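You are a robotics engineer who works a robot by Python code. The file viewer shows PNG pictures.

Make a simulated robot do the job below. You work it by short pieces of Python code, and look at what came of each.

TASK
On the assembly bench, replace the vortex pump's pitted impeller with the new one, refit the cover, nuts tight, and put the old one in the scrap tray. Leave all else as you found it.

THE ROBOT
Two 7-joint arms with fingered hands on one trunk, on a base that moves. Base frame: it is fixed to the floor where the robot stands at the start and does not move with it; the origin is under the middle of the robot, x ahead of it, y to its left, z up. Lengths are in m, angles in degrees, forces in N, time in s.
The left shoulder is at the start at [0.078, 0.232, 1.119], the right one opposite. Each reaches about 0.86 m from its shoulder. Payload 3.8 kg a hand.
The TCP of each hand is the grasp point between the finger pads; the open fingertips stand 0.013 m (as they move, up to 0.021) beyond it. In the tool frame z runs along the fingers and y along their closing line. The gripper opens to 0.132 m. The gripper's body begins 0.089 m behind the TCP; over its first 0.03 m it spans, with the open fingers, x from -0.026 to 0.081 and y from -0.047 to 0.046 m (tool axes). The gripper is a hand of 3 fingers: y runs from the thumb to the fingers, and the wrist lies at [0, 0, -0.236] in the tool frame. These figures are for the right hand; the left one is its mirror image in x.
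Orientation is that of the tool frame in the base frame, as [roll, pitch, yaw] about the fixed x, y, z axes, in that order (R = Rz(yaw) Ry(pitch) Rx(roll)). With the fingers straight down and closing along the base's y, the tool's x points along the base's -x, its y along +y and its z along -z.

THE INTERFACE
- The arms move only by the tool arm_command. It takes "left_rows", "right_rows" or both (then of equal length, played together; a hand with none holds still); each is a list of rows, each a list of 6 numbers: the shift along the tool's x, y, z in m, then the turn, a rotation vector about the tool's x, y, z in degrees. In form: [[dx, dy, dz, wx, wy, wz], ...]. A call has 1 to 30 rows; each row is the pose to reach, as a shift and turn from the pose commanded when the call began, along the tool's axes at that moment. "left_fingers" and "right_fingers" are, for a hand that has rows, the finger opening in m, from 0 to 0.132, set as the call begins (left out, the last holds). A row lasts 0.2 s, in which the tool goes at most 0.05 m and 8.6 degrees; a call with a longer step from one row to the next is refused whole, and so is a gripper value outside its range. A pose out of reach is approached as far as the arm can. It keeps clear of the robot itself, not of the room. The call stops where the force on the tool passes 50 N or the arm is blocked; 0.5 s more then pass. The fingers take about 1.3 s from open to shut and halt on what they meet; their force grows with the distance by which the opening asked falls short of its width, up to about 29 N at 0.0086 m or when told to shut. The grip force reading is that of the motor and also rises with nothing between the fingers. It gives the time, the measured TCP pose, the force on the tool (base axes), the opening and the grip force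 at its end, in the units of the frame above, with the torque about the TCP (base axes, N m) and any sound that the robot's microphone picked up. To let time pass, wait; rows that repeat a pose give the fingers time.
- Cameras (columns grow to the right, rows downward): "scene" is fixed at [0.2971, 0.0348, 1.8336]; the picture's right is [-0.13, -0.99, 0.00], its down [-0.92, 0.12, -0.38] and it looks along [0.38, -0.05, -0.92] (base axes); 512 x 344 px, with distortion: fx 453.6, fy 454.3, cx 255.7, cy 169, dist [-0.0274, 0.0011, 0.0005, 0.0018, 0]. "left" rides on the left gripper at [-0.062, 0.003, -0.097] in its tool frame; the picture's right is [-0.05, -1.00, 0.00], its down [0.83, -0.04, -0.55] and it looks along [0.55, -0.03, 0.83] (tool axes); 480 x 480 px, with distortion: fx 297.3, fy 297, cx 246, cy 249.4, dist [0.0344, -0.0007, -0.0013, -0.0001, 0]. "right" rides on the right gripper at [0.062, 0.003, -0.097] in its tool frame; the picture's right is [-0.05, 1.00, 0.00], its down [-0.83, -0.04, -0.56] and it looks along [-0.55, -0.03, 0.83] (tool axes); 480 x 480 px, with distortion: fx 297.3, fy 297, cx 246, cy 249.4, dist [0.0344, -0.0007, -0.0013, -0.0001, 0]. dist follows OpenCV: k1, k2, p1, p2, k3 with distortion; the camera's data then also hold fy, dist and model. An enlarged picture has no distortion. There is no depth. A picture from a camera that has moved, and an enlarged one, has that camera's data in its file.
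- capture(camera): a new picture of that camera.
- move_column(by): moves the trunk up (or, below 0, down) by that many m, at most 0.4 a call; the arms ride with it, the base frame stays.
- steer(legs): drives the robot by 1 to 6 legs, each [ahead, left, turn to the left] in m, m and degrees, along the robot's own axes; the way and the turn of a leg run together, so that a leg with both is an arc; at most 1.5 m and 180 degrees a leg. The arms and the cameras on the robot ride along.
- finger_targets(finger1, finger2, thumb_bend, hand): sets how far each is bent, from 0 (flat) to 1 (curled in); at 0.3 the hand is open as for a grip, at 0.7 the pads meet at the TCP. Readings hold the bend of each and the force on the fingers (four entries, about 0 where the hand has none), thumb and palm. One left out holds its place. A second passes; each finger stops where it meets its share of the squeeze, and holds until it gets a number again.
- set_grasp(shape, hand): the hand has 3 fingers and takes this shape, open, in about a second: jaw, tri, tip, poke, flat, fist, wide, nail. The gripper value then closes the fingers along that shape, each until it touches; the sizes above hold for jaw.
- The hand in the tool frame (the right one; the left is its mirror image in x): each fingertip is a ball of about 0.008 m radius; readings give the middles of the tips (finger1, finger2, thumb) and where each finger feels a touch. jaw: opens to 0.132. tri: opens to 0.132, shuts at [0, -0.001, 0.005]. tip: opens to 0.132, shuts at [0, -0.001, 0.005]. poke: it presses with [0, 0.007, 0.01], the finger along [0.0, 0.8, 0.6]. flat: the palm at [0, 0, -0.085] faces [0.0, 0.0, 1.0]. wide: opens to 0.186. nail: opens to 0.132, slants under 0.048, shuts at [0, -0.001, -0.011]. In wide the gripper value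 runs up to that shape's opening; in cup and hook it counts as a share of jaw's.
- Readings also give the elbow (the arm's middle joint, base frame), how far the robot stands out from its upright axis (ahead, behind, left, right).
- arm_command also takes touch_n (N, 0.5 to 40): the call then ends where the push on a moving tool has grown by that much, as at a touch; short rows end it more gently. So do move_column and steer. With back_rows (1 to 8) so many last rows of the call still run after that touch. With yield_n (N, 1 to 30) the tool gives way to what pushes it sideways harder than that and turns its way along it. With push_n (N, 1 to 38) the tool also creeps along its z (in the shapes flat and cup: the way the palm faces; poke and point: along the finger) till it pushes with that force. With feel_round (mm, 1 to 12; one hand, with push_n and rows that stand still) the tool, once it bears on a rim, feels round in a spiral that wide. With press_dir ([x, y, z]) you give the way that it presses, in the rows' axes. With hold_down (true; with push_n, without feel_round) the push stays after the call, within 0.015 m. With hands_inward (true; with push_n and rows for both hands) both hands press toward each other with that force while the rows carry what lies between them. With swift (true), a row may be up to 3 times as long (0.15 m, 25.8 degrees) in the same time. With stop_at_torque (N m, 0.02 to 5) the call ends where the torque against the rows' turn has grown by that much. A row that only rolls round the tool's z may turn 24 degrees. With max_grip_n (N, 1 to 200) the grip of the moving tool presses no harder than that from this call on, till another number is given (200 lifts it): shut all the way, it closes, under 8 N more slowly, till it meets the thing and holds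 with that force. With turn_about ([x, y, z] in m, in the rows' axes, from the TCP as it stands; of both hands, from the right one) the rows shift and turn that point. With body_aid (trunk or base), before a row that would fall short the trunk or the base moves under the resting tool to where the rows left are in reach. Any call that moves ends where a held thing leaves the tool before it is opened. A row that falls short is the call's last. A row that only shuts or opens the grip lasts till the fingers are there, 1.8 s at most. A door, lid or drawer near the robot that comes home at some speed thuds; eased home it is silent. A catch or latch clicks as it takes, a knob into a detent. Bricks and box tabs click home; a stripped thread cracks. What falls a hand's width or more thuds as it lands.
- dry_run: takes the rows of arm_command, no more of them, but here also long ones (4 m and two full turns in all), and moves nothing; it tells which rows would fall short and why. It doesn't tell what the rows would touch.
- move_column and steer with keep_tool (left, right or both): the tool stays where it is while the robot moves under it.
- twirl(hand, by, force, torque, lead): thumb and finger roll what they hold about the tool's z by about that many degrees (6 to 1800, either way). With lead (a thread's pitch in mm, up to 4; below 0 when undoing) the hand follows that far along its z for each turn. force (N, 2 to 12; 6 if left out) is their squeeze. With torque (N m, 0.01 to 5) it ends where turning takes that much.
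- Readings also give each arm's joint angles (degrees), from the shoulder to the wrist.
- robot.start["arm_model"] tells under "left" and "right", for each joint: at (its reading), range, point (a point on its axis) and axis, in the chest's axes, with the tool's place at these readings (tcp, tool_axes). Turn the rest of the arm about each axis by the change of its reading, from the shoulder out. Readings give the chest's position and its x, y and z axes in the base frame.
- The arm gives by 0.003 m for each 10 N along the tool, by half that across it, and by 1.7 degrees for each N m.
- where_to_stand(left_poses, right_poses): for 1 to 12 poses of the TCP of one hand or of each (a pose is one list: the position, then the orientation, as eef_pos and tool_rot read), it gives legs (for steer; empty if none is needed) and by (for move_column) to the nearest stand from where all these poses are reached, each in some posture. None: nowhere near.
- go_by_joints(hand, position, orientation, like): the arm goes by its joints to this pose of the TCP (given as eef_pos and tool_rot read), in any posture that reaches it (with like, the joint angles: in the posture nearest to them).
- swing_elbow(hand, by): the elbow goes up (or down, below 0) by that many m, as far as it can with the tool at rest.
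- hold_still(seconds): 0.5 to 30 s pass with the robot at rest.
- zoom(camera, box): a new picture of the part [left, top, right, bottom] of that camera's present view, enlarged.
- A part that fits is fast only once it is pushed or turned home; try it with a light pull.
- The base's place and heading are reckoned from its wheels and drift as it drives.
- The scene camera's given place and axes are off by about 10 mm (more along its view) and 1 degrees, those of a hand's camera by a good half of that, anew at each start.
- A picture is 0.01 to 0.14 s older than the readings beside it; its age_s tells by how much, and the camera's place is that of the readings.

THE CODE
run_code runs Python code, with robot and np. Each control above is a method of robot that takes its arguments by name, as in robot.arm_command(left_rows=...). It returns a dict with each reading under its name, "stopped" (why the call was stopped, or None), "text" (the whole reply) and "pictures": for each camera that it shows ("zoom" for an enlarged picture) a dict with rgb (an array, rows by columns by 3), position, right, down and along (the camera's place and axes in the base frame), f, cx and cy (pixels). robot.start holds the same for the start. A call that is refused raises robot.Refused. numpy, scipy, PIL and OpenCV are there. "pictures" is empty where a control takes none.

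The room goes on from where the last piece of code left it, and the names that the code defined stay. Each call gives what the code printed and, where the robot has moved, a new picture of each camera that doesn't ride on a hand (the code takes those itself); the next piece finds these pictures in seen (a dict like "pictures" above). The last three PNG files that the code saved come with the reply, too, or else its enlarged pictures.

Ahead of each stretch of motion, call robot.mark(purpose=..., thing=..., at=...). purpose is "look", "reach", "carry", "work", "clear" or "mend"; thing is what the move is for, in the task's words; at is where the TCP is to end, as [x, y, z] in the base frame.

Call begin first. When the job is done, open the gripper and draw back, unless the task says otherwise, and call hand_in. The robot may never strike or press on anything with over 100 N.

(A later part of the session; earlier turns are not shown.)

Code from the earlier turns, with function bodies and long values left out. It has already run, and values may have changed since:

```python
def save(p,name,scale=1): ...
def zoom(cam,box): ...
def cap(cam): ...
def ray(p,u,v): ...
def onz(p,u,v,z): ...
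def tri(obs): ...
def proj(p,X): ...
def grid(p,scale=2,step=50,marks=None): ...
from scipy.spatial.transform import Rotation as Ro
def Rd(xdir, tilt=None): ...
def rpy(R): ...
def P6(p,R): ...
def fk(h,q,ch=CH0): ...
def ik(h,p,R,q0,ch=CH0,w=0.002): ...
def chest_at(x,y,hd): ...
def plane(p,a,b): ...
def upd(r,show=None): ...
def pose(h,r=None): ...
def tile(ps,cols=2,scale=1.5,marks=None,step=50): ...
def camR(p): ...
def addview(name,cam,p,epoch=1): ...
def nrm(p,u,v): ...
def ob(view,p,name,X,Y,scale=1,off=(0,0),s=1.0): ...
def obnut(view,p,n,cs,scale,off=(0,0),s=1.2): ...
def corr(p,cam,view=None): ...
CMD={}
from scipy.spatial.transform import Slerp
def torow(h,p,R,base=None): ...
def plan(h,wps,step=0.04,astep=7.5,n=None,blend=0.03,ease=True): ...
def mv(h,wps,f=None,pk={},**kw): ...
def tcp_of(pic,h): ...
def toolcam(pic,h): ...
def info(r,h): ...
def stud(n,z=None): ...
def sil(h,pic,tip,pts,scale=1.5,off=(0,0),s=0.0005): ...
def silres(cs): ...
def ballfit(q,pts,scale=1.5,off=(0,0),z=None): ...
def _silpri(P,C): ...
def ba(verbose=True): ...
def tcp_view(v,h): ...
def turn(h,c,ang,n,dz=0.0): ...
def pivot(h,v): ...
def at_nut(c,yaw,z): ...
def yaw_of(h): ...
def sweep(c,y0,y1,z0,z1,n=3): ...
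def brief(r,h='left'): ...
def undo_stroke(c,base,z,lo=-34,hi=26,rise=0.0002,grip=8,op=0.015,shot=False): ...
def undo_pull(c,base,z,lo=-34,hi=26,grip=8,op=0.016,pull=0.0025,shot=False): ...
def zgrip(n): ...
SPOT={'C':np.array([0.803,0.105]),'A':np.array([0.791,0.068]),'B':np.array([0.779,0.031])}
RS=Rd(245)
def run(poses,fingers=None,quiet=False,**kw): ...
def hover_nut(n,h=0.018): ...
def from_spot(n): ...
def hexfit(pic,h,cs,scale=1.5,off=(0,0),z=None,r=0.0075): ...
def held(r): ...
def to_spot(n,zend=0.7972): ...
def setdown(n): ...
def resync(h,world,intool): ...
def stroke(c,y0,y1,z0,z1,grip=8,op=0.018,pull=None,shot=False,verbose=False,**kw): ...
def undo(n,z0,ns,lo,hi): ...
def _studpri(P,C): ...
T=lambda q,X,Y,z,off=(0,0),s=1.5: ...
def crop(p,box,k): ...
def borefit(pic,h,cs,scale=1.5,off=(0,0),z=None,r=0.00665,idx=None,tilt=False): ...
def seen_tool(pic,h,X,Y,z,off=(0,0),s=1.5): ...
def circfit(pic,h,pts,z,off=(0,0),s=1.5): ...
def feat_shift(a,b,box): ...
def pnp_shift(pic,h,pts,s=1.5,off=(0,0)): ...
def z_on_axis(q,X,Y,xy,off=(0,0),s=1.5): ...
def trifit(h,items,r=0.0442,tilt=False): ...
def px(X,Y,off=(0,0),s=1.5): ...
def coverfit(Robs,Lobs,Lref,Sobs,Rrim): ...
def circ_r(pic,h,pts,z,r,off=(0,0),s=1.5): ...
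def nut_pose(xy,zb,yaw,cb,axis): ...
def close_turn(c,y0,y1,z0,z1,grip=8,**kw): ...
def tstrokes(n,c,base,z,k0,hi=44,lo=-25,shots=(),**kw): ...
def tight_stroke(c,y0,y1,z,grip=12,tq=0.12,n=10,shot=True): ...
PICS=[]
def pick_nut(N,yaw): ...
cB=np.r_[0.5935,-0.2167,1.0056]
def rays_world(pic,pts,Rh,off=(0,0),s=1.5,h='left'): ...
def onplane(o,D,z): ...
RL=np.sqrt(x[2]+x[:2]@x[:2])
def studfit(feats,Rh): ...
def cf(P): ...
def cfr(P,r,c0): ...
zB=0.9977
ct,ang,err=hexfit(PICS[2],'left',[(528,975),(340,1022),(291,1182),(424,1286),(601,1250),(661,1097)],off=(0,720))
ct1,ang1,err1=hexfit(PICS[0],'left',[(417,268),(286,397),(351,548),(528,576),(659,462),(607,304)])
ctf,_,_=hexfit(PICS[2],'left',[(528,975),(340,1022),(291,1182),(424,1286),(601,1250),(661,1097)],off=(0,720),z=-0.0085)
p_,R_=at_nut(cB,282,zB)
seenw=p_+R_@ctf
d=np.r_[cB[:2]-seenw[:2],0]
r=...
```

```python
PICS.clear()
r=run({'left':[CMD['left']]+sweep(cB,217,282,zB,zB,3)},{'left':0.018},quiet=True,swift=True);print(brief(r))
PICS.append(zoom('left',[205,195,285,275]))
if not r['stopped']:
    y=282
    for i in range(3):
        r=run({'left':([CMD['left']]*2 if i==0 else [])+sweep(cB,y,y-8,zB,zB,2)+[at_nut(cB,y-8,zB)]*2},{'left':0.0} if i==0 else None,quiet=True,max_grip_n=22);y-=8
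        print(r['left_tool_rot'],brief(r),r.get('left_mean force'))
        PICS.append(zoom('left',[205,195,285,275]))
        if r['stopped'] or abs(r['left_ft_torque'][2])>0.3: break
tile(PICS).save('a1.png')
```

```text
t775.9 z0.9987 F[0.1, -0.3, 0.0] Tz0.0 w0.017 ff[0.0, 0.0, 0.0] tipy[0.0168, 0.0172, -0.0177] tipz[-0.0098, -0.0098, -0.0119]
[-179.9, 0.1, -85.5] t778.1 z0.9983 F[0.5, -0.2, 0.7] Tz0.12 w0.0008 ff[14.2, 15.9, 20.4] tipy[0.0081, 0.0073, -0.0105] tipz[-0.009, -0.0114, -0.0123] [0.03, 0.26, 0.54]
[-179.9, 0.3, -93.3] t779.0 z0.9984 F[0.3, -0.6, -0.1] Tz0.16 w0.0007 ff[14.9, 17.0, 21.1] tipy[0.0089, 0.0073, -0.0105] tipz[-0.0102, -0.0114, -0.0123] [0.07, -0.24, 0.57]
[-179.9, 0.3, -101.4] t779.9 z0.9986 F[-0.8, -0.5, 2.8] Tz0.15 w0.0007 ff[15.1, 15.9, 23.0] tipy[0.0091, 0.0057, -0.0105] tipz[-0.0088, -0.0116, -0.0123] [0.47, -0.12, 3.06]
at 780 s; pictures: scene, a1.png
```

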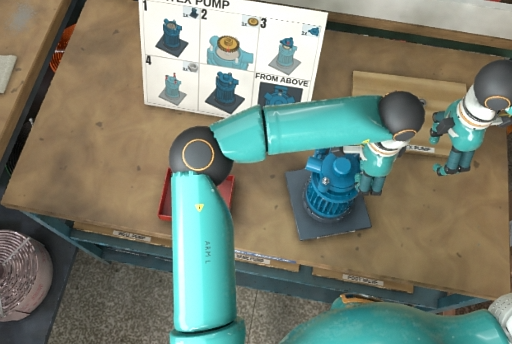

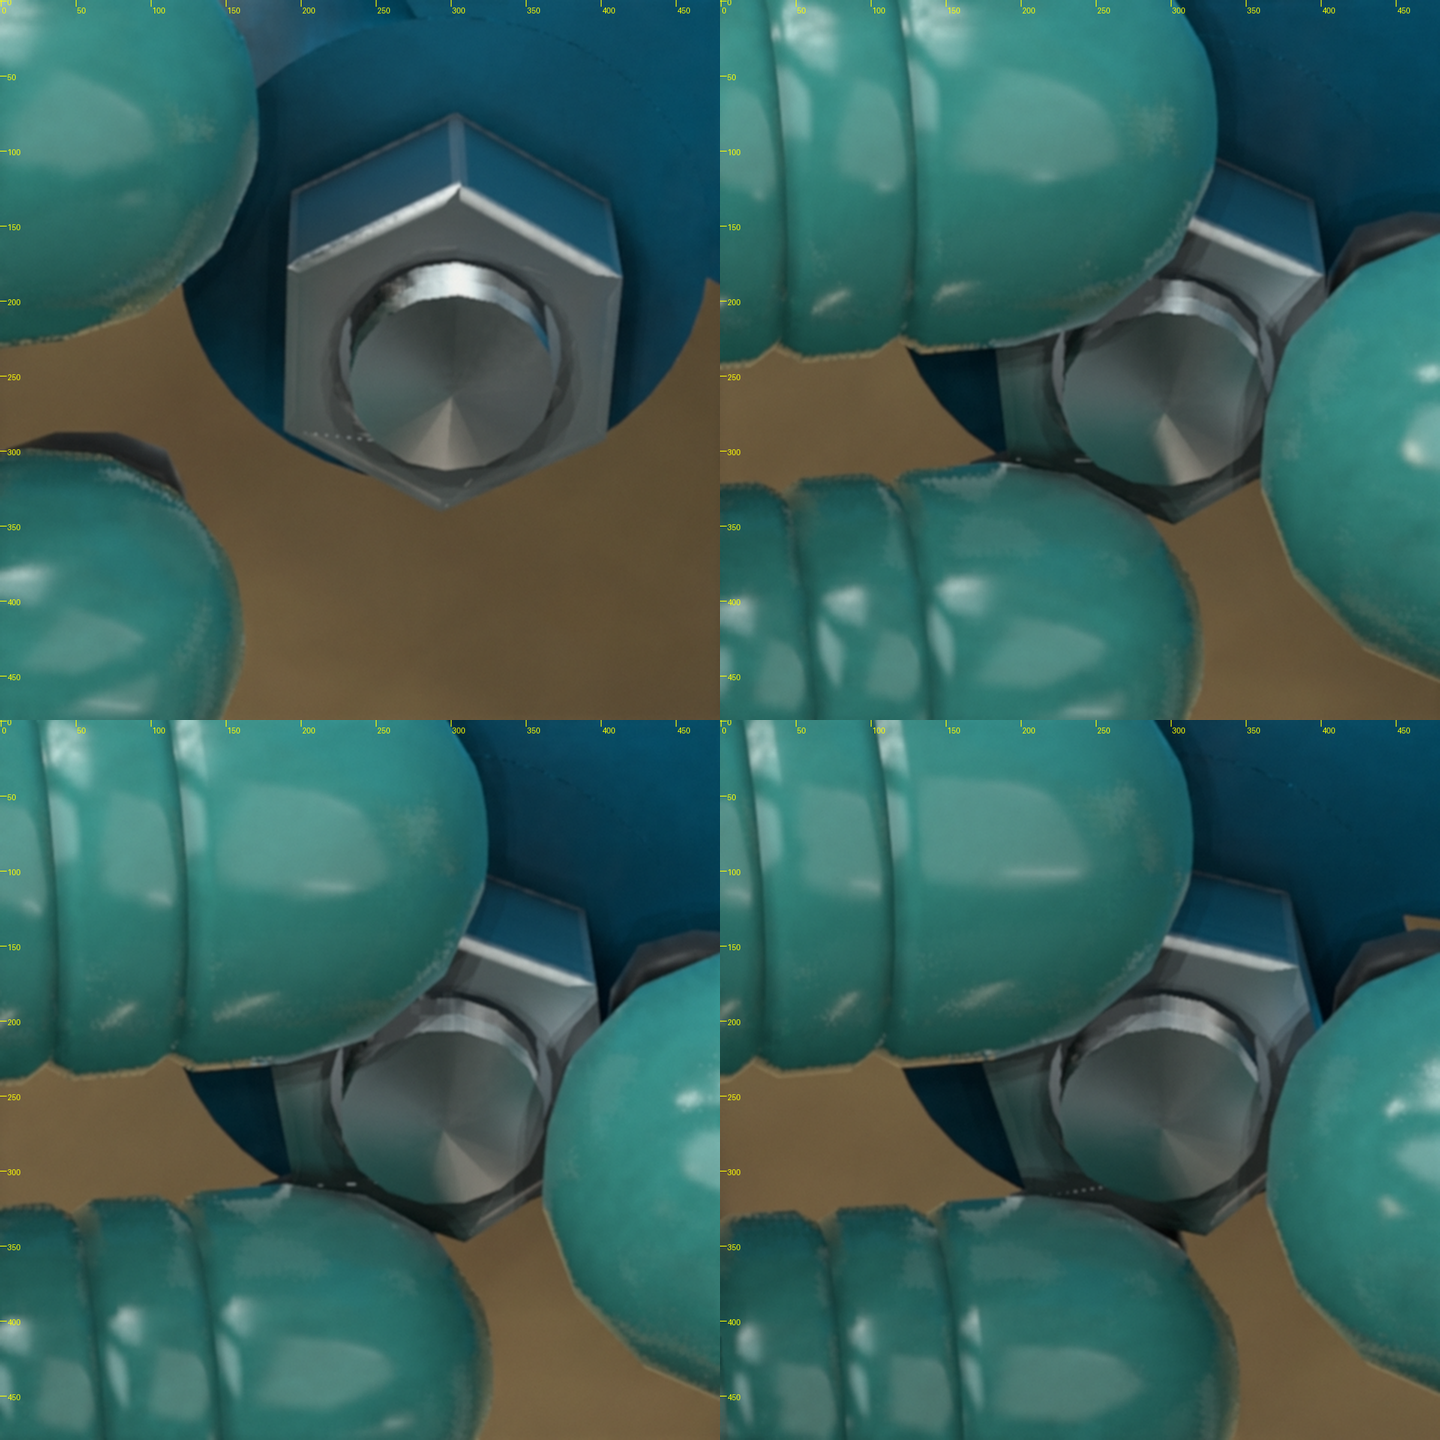

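```python
robot.mark(purpose='clear',thing='cover nut',at=[float(cB[0]),float(cB[1]),1.006])
r=run({'left':[CMD['left']]*2+[at_nut(cB,258,1.000),at_nut(cB,257,1.006)]},{'left':0.018},quiet=True);print(brief(r))
lB1=zoom('left',[205,175,285,255]);rB1=zoom('right',[245,385,300,440]);yB1=yaw_of('left')
if not r['stopped']:
    s=SPOT['C'];p=CMD['left'][0]
    robot.mark(purpose='reach',thing='cover nut',at=[float(s[0]),float(s[1]),0.816])
    wps=[(np.r_[p[:2],1.05],Rd(256)),(np.r_[0.68,-0.08,1.045],Rd(252)),(np.r_[s-[0.005,0.008],0.90],RS),(np.r_[s,0.816],RS)]
    ps=plan('left',wps,step=0.04,astep=8.0,blend=0.025)
    print(len(ps),[np.round(x[0],3).tolist() for x in ps[:6]])
    r=run({'left':ps},{'left':0.024});info(r,'left')
    l40=zoom('left',[205,180,285,260])
    tile([lB1,rB1,l40]).save('a1.png')
```

```text
t781.9 z1.0072 F[0.5, -0.2, 0.2] Tz0.01 w0.018 ff[0.1, 0.1, 0.0] tipy[0.0168, 0.0165, -0.0181] tipz[-0.0107, -0.0114, -0.0125]
15 [[0.595, -0.217, 1.026], [0.603, -0.203, 1.048], [0.623, -0.171, 1.048], [0.644, -0.138, 1.047], [0.664, -0.105, 1.046], [0.684, -0.074, 1.038]]
t 785.4 stop None | p [0.8023 0.1074 0.8161] rot [180.0, 0.1, -114.6] F [-1.0, -0.2, -0.1] T [0.01, 0.0, 0.0] w 0.0221 g 0.1
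  tips [[-0.0121, 0.0205, -0.0105], [0.0125, 0.0196, -0.0112], [0.0007, -0.0214, -0.0124]] ff [0.0, 0.1, 0.0, 0.1, 0.0, 0.0] touch None
at 785 s; pictures: scene, a1.png
```

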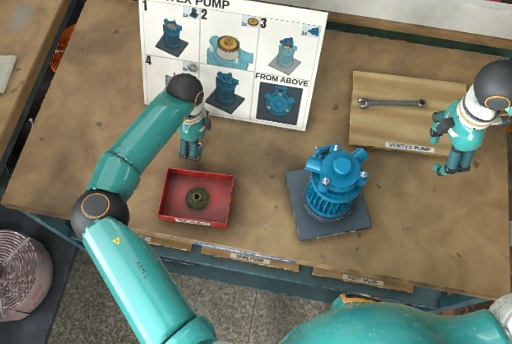

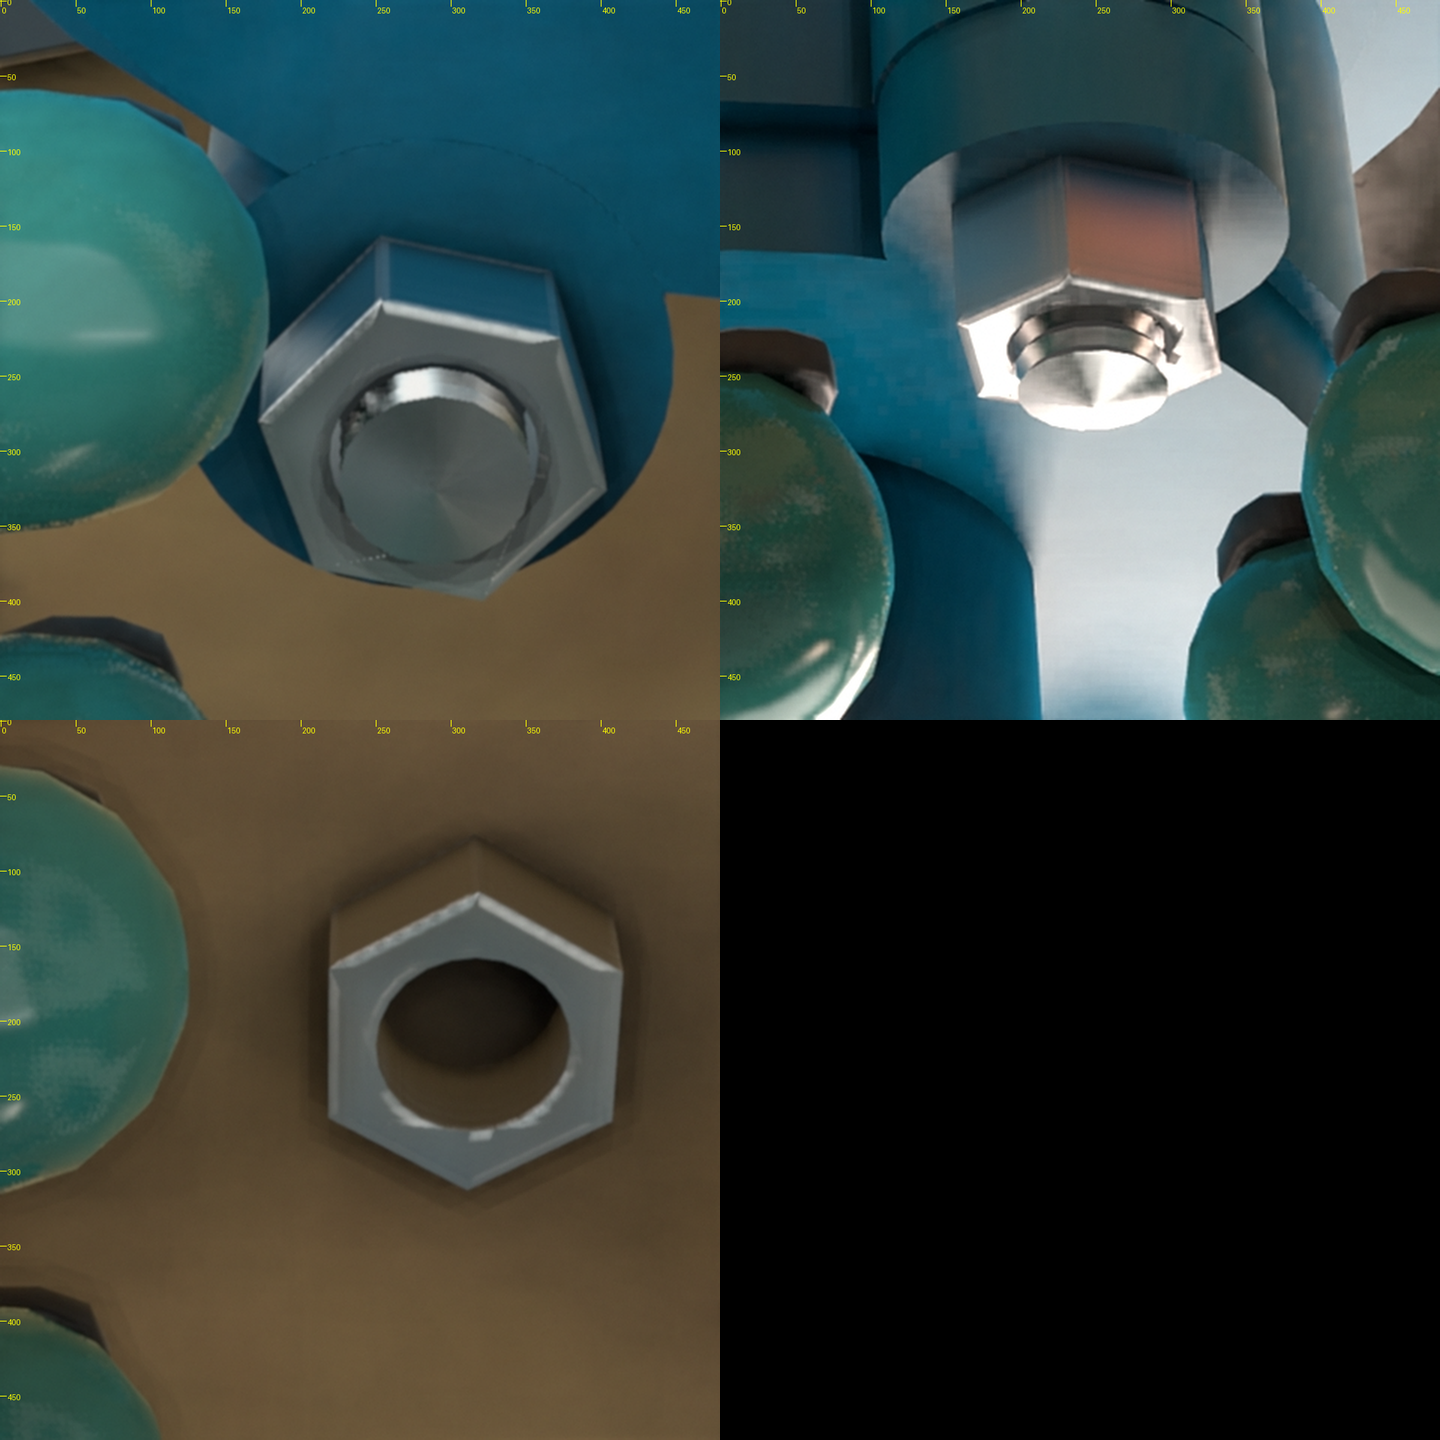

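```python
cb_,ab_,eb_=hexfit(lB1,'left',[(381,299),(259,421),(314,570),(484,600),(606,491),(559,336)]);print('B',cb_,ab_,eb_,'nut yaw',yB1-((ab_+30)%60-30))
ct,ang,err=hexfit(l40,'left',[(478,891),(329,968),(329,1119),(467,1190),(612,1121),(623,971)],off=(0,720));print(ct,ang,err,pivot('left',ct))
N=pivot('left',ct)
resync('left',[N[0],N[1],0.8058],ct)
PICS.clear()
r=pick_nut(N,246);info(r,'left')
tile(PICS).save('a1.png')
```

```text
B [-0.0002  0.0011 -0.0001] 159.55992050146753 1.3340701555354713 nut yaw -82.55992050146754
[ 0.0006 -0.0009  0.0092] 177.61758620139278 0.8904992192458963 [0.8035 0.1041 0.8068]
resync by [ 0.     0.    -0.001]
t786.3 z0.8027 F[0.0, -0.4, 0.1] Tz-0.02 w0.0195 ff[0.1, 0.0, 0.1] tipy[0.018, 0.0175, -0.0189] tipz[-0.0094, -0.011, -0.0124]
t787.6 z0.7969 F[-1.4, 1.7, 3.3] Tz0.0 w0.0193 ff[1.8, 1.7, 0.1] tipy[0.0187, 0.0175, -0.0189] tipz[-0.0117, -0.011, -0.0124]
t789.2 z0.7966 F[-0.1, -0.5, 2.0] Tz0.01 w0.0033 ff[3.7, 2.9, 3.7] tipy[0.0087, 0.008, -0.0117] tipz[-0.0106, -0.0108, -0.012]
t790.0 z0.8116 F[0.1, -1.0, -0.8] Tz0.01 w0.003 ff[2.9, 2.5, 3.3] tipy[0.0087, 0.008, -0.0108] tipz[-0.0106, -0.0108, -0.013]
  tips [[-0.0123, 0.0087, -0.0106], [0.0121, 0.008, -0.0108], [-0.0005, -0.0108, -0.013]] ff [2.9, 2.5, 0.0, 0.0, 3.3, 0.1] touch [[-0.0063, 0.0045, -0.0059], [0.0059, 0.0036, -0.0061], [-0.0001, -0.0049, -0.0081]]
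at 790 s; pictures: scene, a1.png
```

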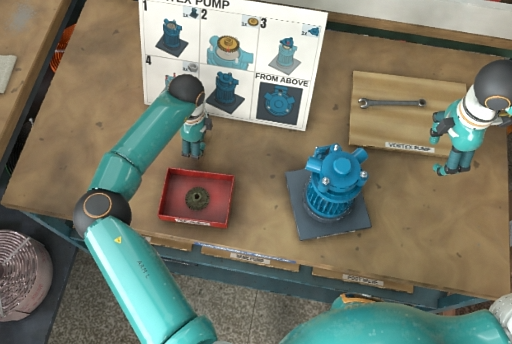

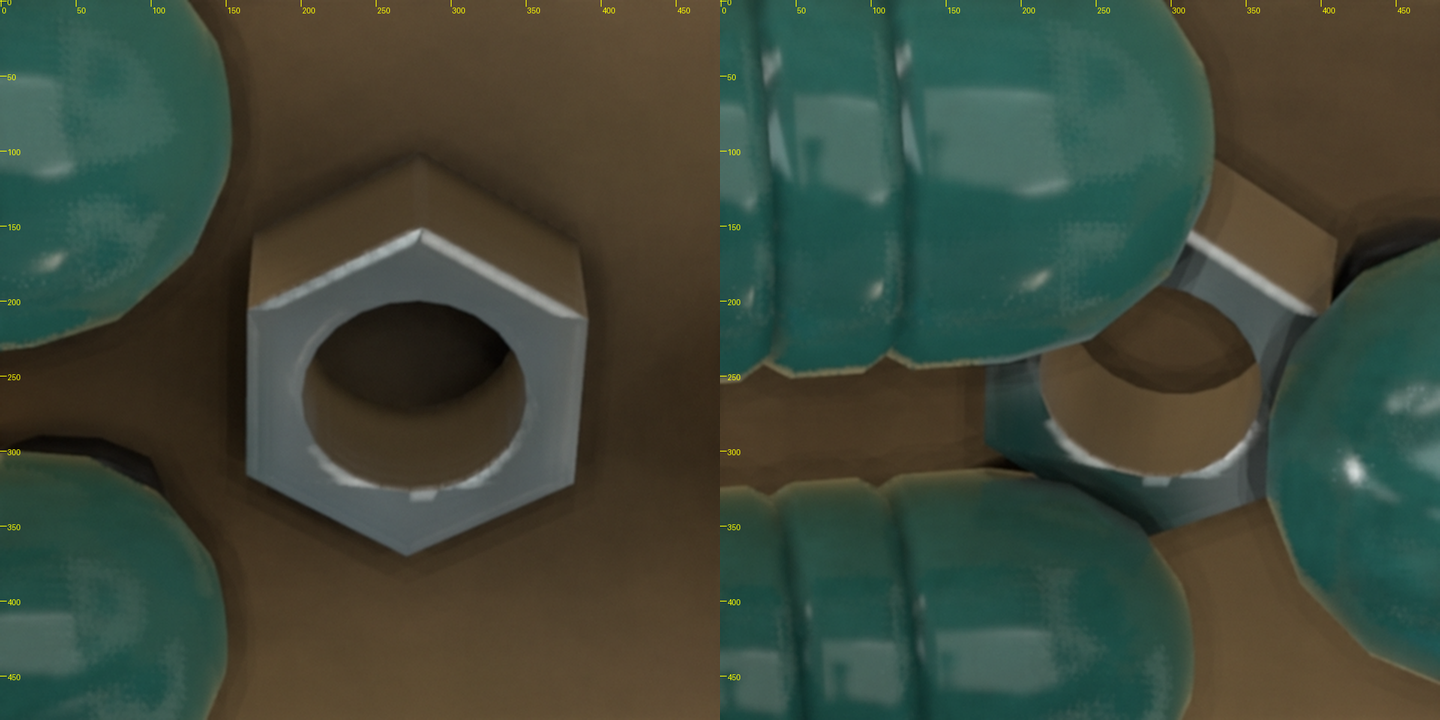

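```python
pk=PICS[1]
top=[(1040,378),(1055,425),(1105,465),(1165,476),(1225,460),(1255,420),(1260,375),(1240,325),(1200,293),(1170,286)]
bot=[(1082,344),(1120,378),(1175,394),(1225,384),(1256,363)]
t_=circfit(pk,'left',top,-0.0093,off=(720,0));b_=circ_r(pk,'left',bot,-0.003,0.00435,off=(720,0));print(t_,b_)
CBc=[b_[0][0],b_[0][1],-0.003];AXc=[0.0,-max(0.14,(t_[0][1]-b_[0][1])/0.0063),1];print(CBc,AXc)
cC=np.r_[0.6588,-0.1767,1.0056]
tp,Rt=nut_pose(cC,1.0122,202,CBc,AXc)
p=CMD['left'][0]
robot.mark(purpose='carry',thing='cover nut',at=[float(x) for x in tp])
sl=Slerp([0,1],Ro.from_matrix([CMD['left'][1],Rt]))
wps=[(np.r_[p[:2]+[-0.012,-0.015],0.90],sl([0.03])[0].as_matrix()),(np.r_[0.71,-0.07,1.034],sl([0.6])[0].as_matrix()),(np.r_[tp[:2]+[0.002,0.004],1.038],Rt),(tp,Rt)]
ps=plan('left',wps,step=0.026,astep=6,blend=0.02)
print(len(ps),[round(float(x[0][2]),3) for x in ps])
print(robot.dry_run(left_rows=[torow('left',*x) for x in ps[:30]])['text'][:200])
r=run({'left':ps});info(r,'left')
l41=zoom('left',[205,175,295,265]);r41=zoom('right',[165,395,225,455]);l41b=zoom('left',[230,190,290,250])
tile([l41,r41,l41b]).save('a1.png')
```

```text
(array([-0.0006,  0.0013]), np.float64(0.004341825842634835), np.float64(0.0002321567798884679)) (array([-0.0006,  0.0002]), np.float64(5.72486641976502e-05))
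[np.float64(-0.0005957167358592596), np.float64(0.00016995042126014204), -0.003] [0.0, np.float64(-0.1780806670803835), 1]
19 [0.825, 0.85, 0.874, 0.897, 0.915, 0.93, 0.945, 0.96, 0.976, 0.991, 1.006, 1.021, 1.032, 1.035, 1.036, 1.037, 1.036, 1.022, 1.009]
every row is in reach
left fingertips at the last pose, as now bent (base frame): [[0.668, -0.164, 1.02], [0.646, -0.174, 1.02], [0.665, -0.187, 1.019]]
t 794.3 stop None | p [ 0.6589 -0.1753  1.0084] rot [170.0, 0.0, -157.8] F [-0.3, 0.6, 0.2] T [0.01, -0.03, 0.0] w 0.003 g 5.0
  tips [[-0.0123, 0.0087, -0.0106], [0.0121, 0.008, -0.0108], [-0.0005, -0.0108, -0.013]] ff [3.0, 2.7, 0.0, 0.0, 3.3, 0.0] touch [[-0.0072, 0.0046, -0.0063], [0.0059, 0.0028, -0.006], [-0.0004, -0.0055, -0.0066]]
at 794 s; pictures: scene, a1.png
```

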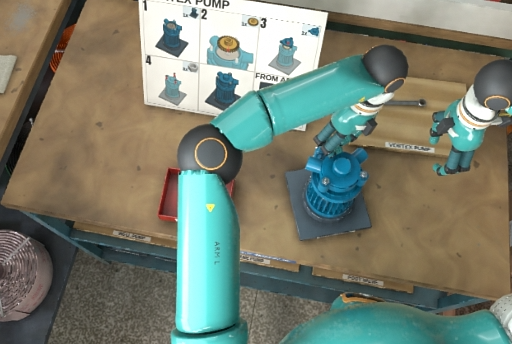

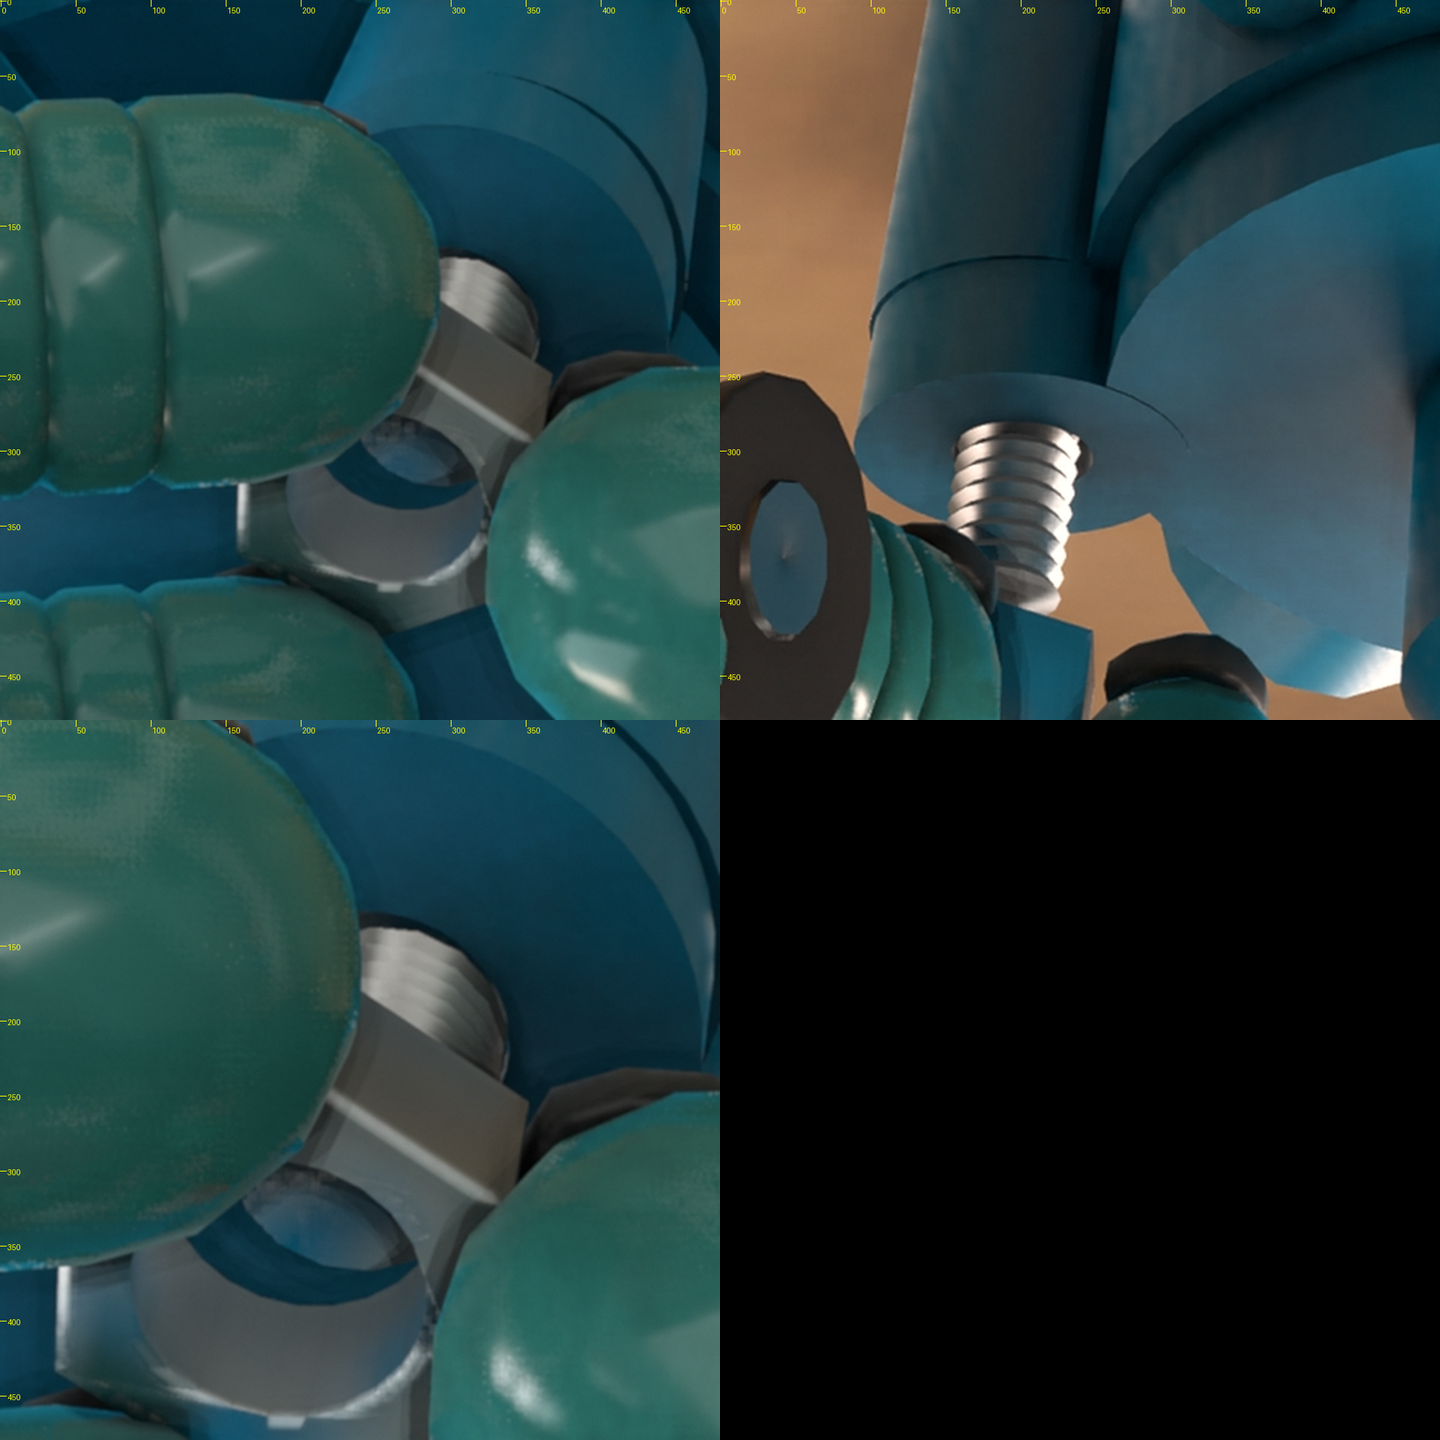

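```python
o_=(0,720)
rim=[(242,1205),(270,1243),(315,1266),(365,1272),(412,1263)]
hole=[(362,912),(410,917),(455,945),(490,985),(508,1030),(503,1080)]
lug=[(258,742),(340,727),(430,733),(520,768),(600,828),(660,905),(695,985),(704,1055)]
top=[(132,1290),(150,1355),(215,1403),(290,1416),(360,1403),(415,1355),(427,1300),(410,1250),(360,1190),(300,1166)]
bot=[(190,1240),(240,1285),(310,1305),(370,1297),(416,1266)]
t_=circfit(l41b,'left',top,-0.0093,off=o_);b_=circ_r(l41b,'left',bot,-0.003,0.00435,off=o_);print(t_,b_)
nb=Rt@np.r_[b_[0],-0.003];print('nut bottom',nb*1e3,'top',Rt@np.r_[t_[0],-0.0093]*1e3)
for z in(0.001,-0.0005,-0.002,-0.0035):
    Pr=onplane(*rays_world(l41b,rim,Rt,o_),z)[:,:2];Ph=onplane(*rays_world(l41b,hole,Rt,o_),z-0.0087)[:,:2];Pl=onplane(*rays_world(l41b,lug,Rt,o_),z-0.0087)[:,:2]
    print(z,'rim',cfr(Pr,0.004,[0,0]),'hole',cfr(Ph,0.00463,[0,0]),'lug',cfr(Pl,RL,[0,0]),cf(Pl))
r41b=zoom('right',[170,420,230,480]);tile([r41b]).save('a1.png')
```

```text
(array([-0.0004,  0.0012]), np.float64(0.00429514141819512), np.float64(0.00023332073550315705)) (array([-0.0006,  0.    ]), np.float64(6.84125148852164e-05))
nut bottom [ 0.762  -0.2515  2.9548] top [ 0.5325 -0.2638  9.3672]
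0.001 rim (array([ 0.9156, -1.0696]), np.float64(0.07)) hole (array([ 0.4349, -0.5476]), np.float64(0.08)) lug (array([ 0.2043, -0.5077]), np.float64(0.12)) (array([ 0.2575, -0.5158]), np.float64(11.08), np.float64(0.12))
-0.0005 rim (array([-0.0014, -1.2602]), np.float64(0.07)) hole (array([-0.2759, -0.7365]), np.float64(0.09)) lug (array([-0.3958, -0.6923]), np.float64(0.11)) (array([-0.5278, -0.6718]), np.float64(11.23), np.float64(0.12))
-0.002 rim (array([-0.9187, -1.4508]), np.float64(0.06)) hole (array([-0.9864, -0.9254]), np.float64(0.09)) lug (array([-0.9953, -0.877 ]), np.float64(0.15)) (array([-1.3131, -0.8279]), np.float64(11.39), np.float64(0.12))
-0.0035 rim (array([-1.8362, -1.6415]), np.float64(0.06)) hole (array([-1.6968, -1.1143]), np.float64(0.09)) lug (array([-1.5943, -1.0617]), np.float64(0.2)) (array([-2.0984, -0.9839]), np.float64(11.55), np.float64(0.12))
at 794 s; pictures: a1.png
```

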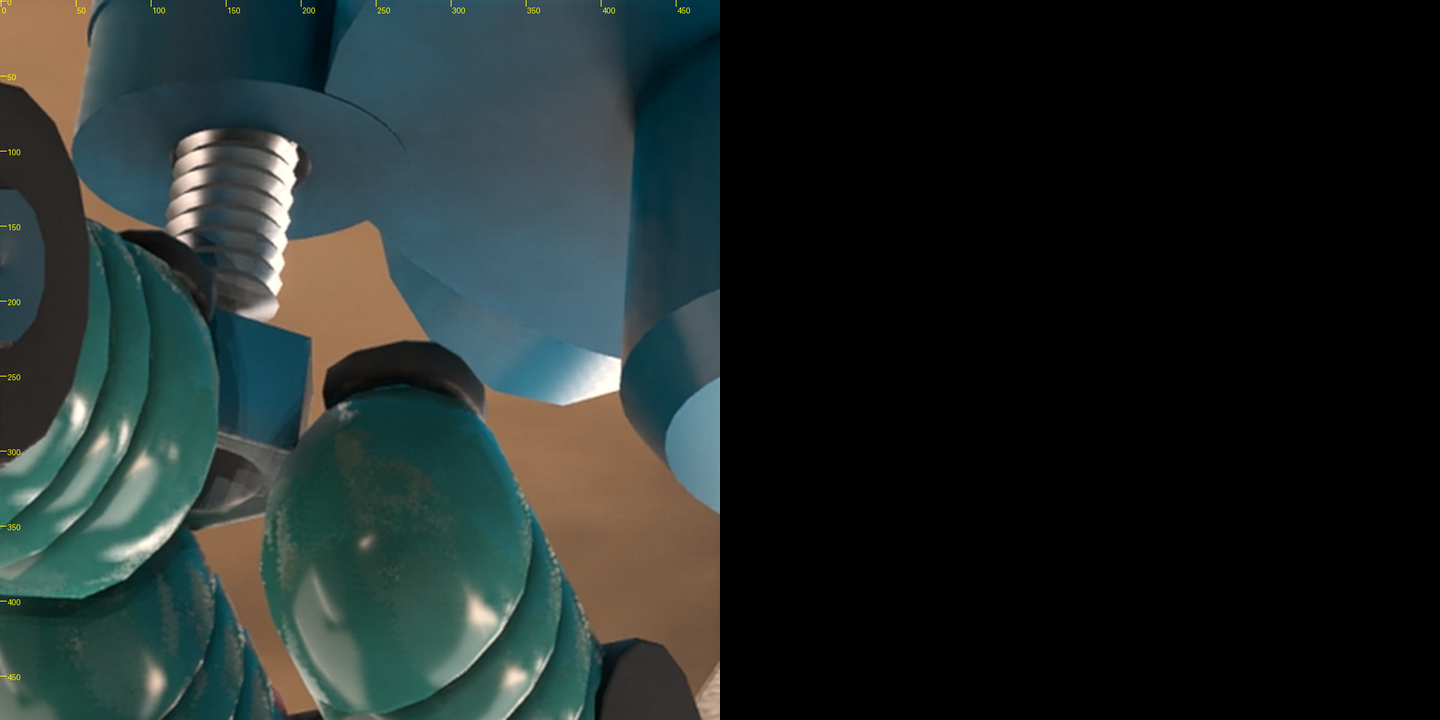

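```python
resync('left',np.r_[cC[:2],1.0078],Rt.T@np.array([0.00049,-0.00116,0.0003]))
CBc=[-0.0006,0.0,-0.003]
ps=[nut_pose(cC,z,202,CBc,AXc) for z in(1.0098,1.0088,1.0078,1.0068,1.0058)]
robot.mark(purpose='work',thing='cover nut',at=[float(cC[0]),float(cC[1]),1.002])
r=run({'left':ps},quiet=True,touch_n=1.5);print(brief(r),CMD['left'][0],ps[-1][0])
l42=zoom('left',[230,190,290,250]);r42=zoom('right',[170,420,230,480])
tile([l42,r42]).save('a1.png')
```

```text
resync by [ 0.0002  0.0011 -0.0017]
t796.1 z1.0031 F[-0.2, 0.1, 0.6] Tz0.05 w0.0021 ff[4.3, 3.8, 3.8] tipy[0.008, 0.008, -0.0121] tipz[-0.0119, -0.0108, -0.0112] STOP stopped in row 5 (left hand): the force on the tool changed by as much as was asked; the commanded pose now lies on the row's line, as far along as the tool got [ 0.658  -0.1764  1.0031] [ 0.658  -0.1764  1.0028]
at 796 s; pictures: scene, a1.png
```

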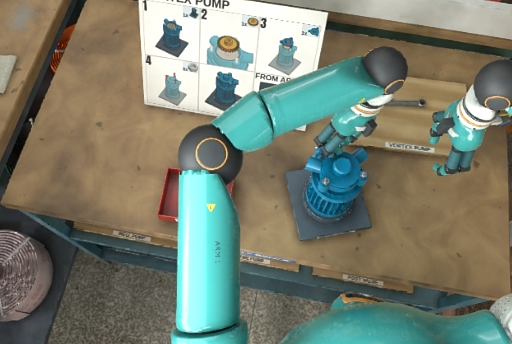

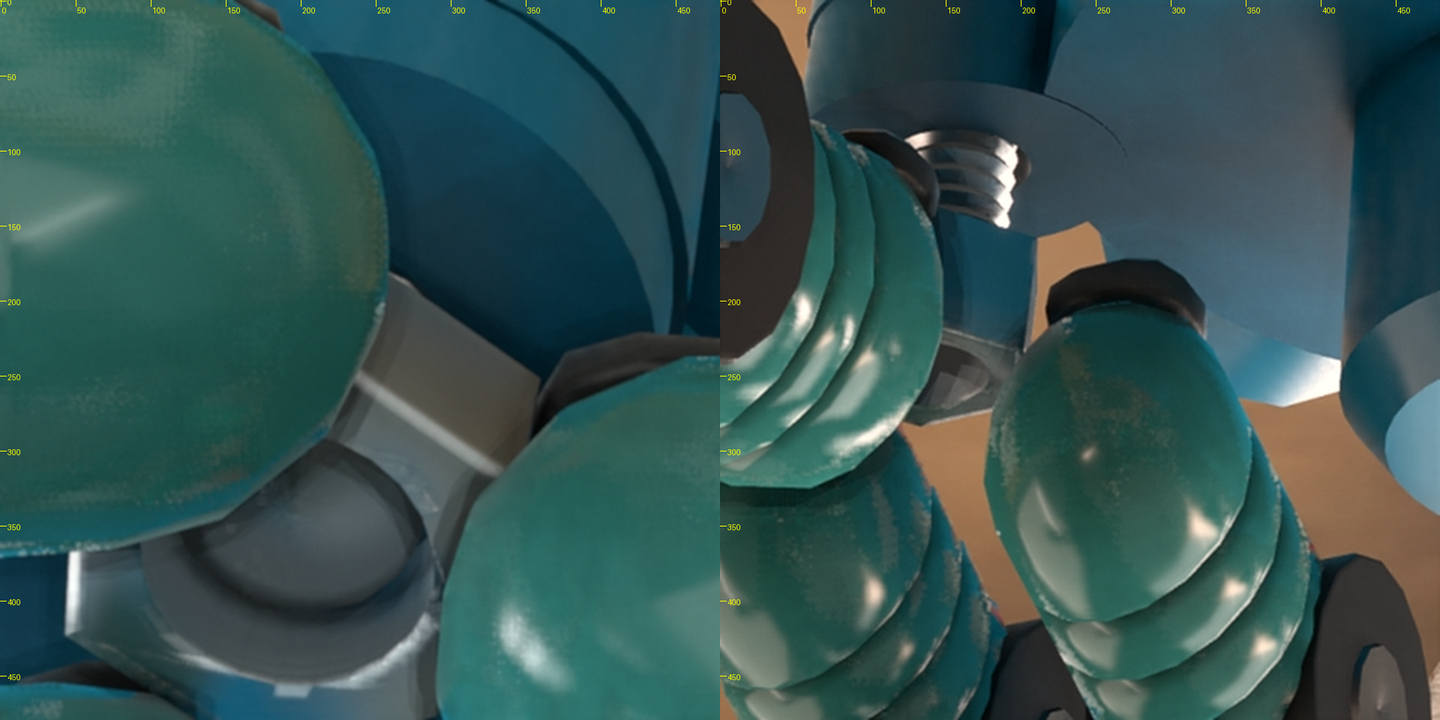

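```python
resync('left',np.r_[cC[:2],1.0045],[-0.0006,-0.0004,-0.003])
p,R=CMD['left'];tp,Ru=at_nut(cC,204,0.9982)
sl=Slerp([0,1],Ro.from_matrix([R,Ru]))
ps=[(p,R)]*2+[(p+(tp-p)*k/3,sl([k/3])[0].as_matrix()) for k in(1,2,3)]
r=run({'left':ps},{'left':0.018},quiet=True);print(brief(r),CMD['left'][0])
l43=zoom('left',[205,195,285,275]);r43=zoom('right',[170,420,230,480])
tile([l43,r43]).save('a1.png')
```

```text
resync by [-0.0001  0.0004 -0.0015]
t798.4 z1.0010 F[-0.6, -0.9, -0.1] Tz-0.01 w0.0179 ff[0.1, 0.0, 0.1] tipy[0.0169, 0.0173, -0.0188] tipz[-0.0118, -0.01, -0.0116] [ 0.6593 -0.1778  0.9982]
at 798 s; pictures: scene, a1.png
```

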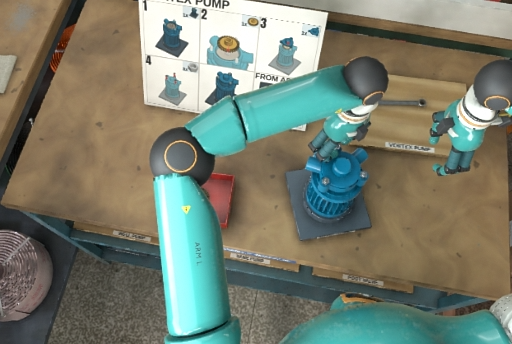

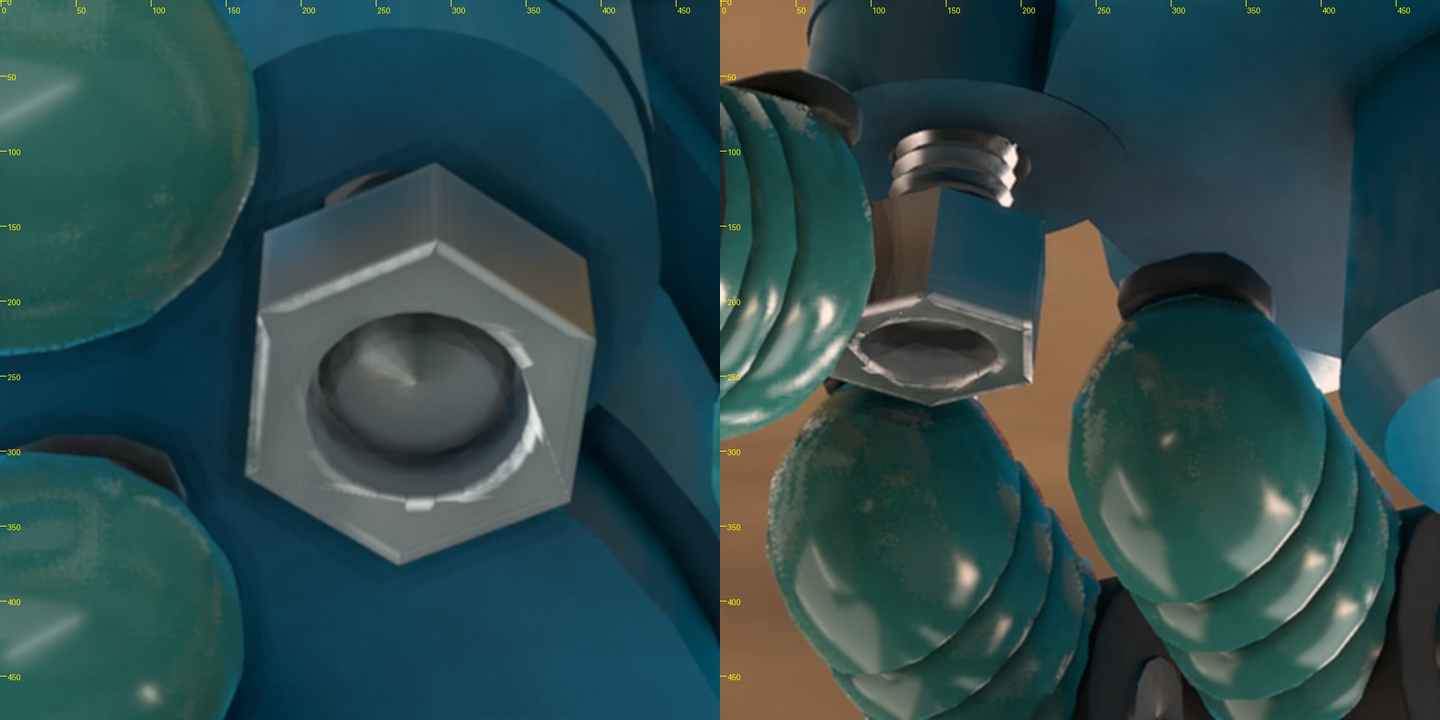

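```python
cs=[(437,240),(257,314),(244,475),(400,565),(571,502),(596,340)]
ct,ang,err=hexfit(l43,'left',cs);print(ct,ang,err,'gauge',385-np.mean([y for x,y in cs]))
resync('left',[cC[0],cC[1],1.0109],ct)
print(CMD['left'][0])
zC=0.9979;PICS.clear()
robot.mark(purpose='work',thing='cover nut',at=[float(cC[0]),float(cC[1]),zC])
r=close_turn(cC,205,138,zC,zC-0.0002);print(brief(r))
if not r['stopped']:
    k,r=tstrokes('C',cC,182,zC,6,hi=26,lo=-44,shots=(0,5))
tile(PICS).save('a1.png')
```

```text
[ 0.0003  0.0019 -0.0099] -177.85254628457665 0.9653957435324401 gauge -21.0
resync by [ 0.0005 -0.0005  0.0028]
[ 0.6598 -0.1783  1.001 ]
t799.8 z0.9964 F[-2.5, 0.2, 0.5] Tz0.01 w0.0035 ff[2.6, 3.9, 5.6] tipy[0.0084, 0.0082, -0.0119] tipz[-0.0123, -0.0109, -0.012]
3 t817.3 z0.9962 F[-0.8, 0.3, 1.6] Tz0.01 w0.0024 ff[3.6, 4.7, 6.3] tipy[0.0064, 0.0078, -0.0113] tipz[-0.0117, -0.0112, -0.0116] 0.0
5 t825.2 z0.9966 F[-1.6, -2.7, -0.9] Tz0.01 w0.0007 ff[2.8, 3.2, 6.0] tipy[0.0074, 0.0051, -0.0107] tipz[-0.0122, -0.0118, -0.0119] 0.1
at 825 s; pictures: scene, a1.png
```

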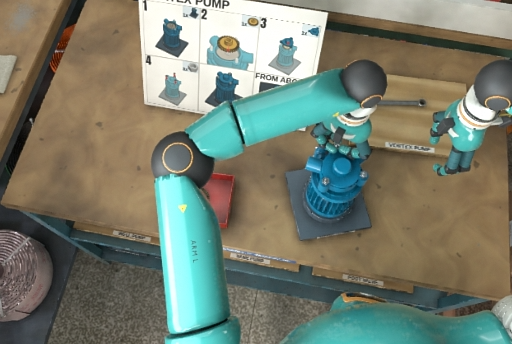

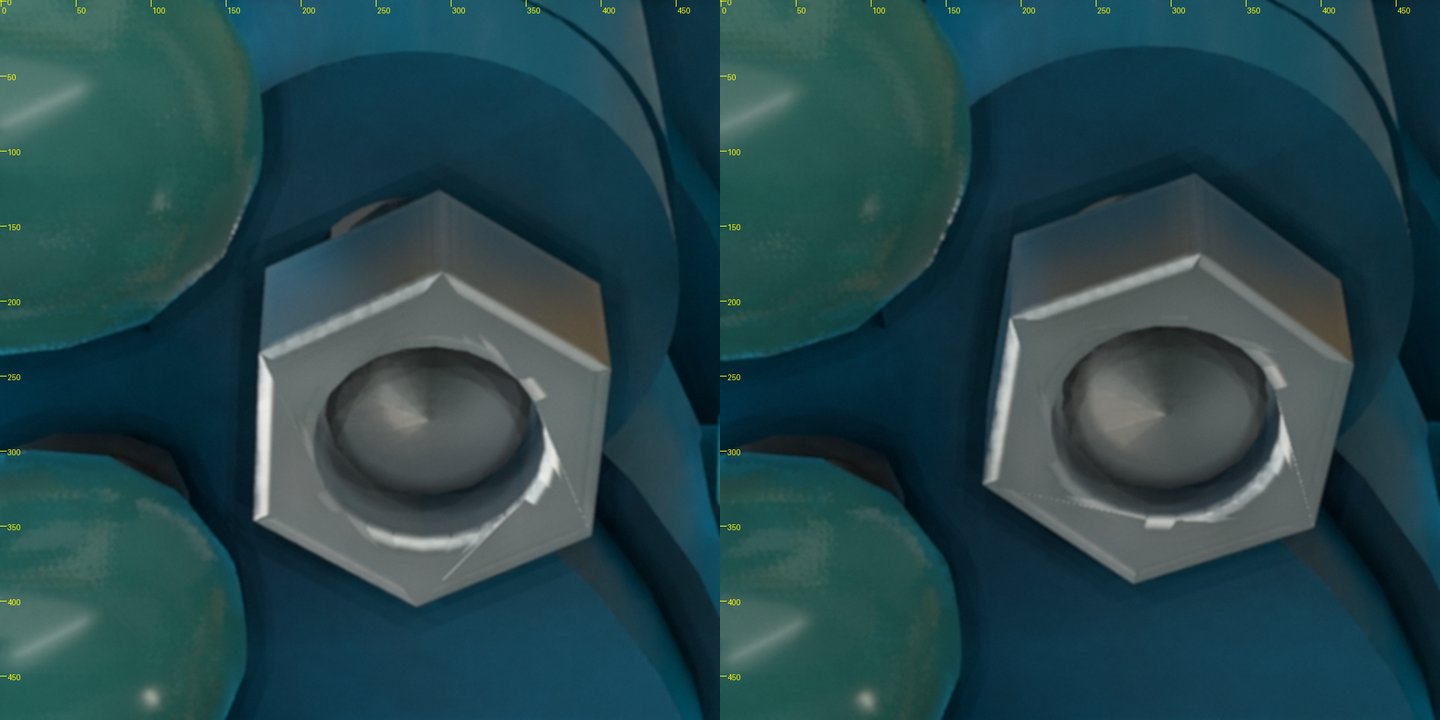

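```python
PICS.clear()
k,r=tstrokes('C',cC,182,zC,18,hi=26,lo=-44,shots=(9,17));print(k)
tile(PICS).save('a1.png')
```

```text
3 t841.6 z0.9967 F[-1.6, -2.4, 0.4] Tz-0.02 w0.0014 ff[3.0, 3.4, 5.5] tipy[0.007, 0.0055, -0.0114] tipz[-0.0111, -0.0118, -0.0133] 0.0
7 t857.7 z0.9986 F[-1.5, -2.5, 0.1] Tz0.03 w0.0015 ff[3.1, 6.0, 6.8] tipy[0.006, 0.0071, -0.0113] tipz[-0.0117, -0.0107, -0.0116] 0.1
11 t874.4 z0.9985 F[-3.6, -1.7, -0.2] Tz0.01 w0.0 ff[2.3, 7.6, 6.5] tipy[0.0017, 0.005, -0.0106] tipz[-0.0132, -0.0099, -0.0119] 0.1
15 t890.3 z0.9987 F[-0.4, -1.5, 2.8] Tz0.03 w0.0025 ff[4.5, 4.1, 8.3] tipy[0.0076, 0.0095, -0.0109] tipz[-0.0106, -0.0109, -0.012] 0.1
17 t898.8 z0.9989 F[0.6, 0.3, 3.7] Tz0.02 w0.0026 ff[4.7, 5.0, 6.8] tipy[0.007, 0.0075, -0.0124] tipz[-0.0112, -0.0108, -0.0132] 0.1
18
at 899 s; pictures: scene, a1.png
```

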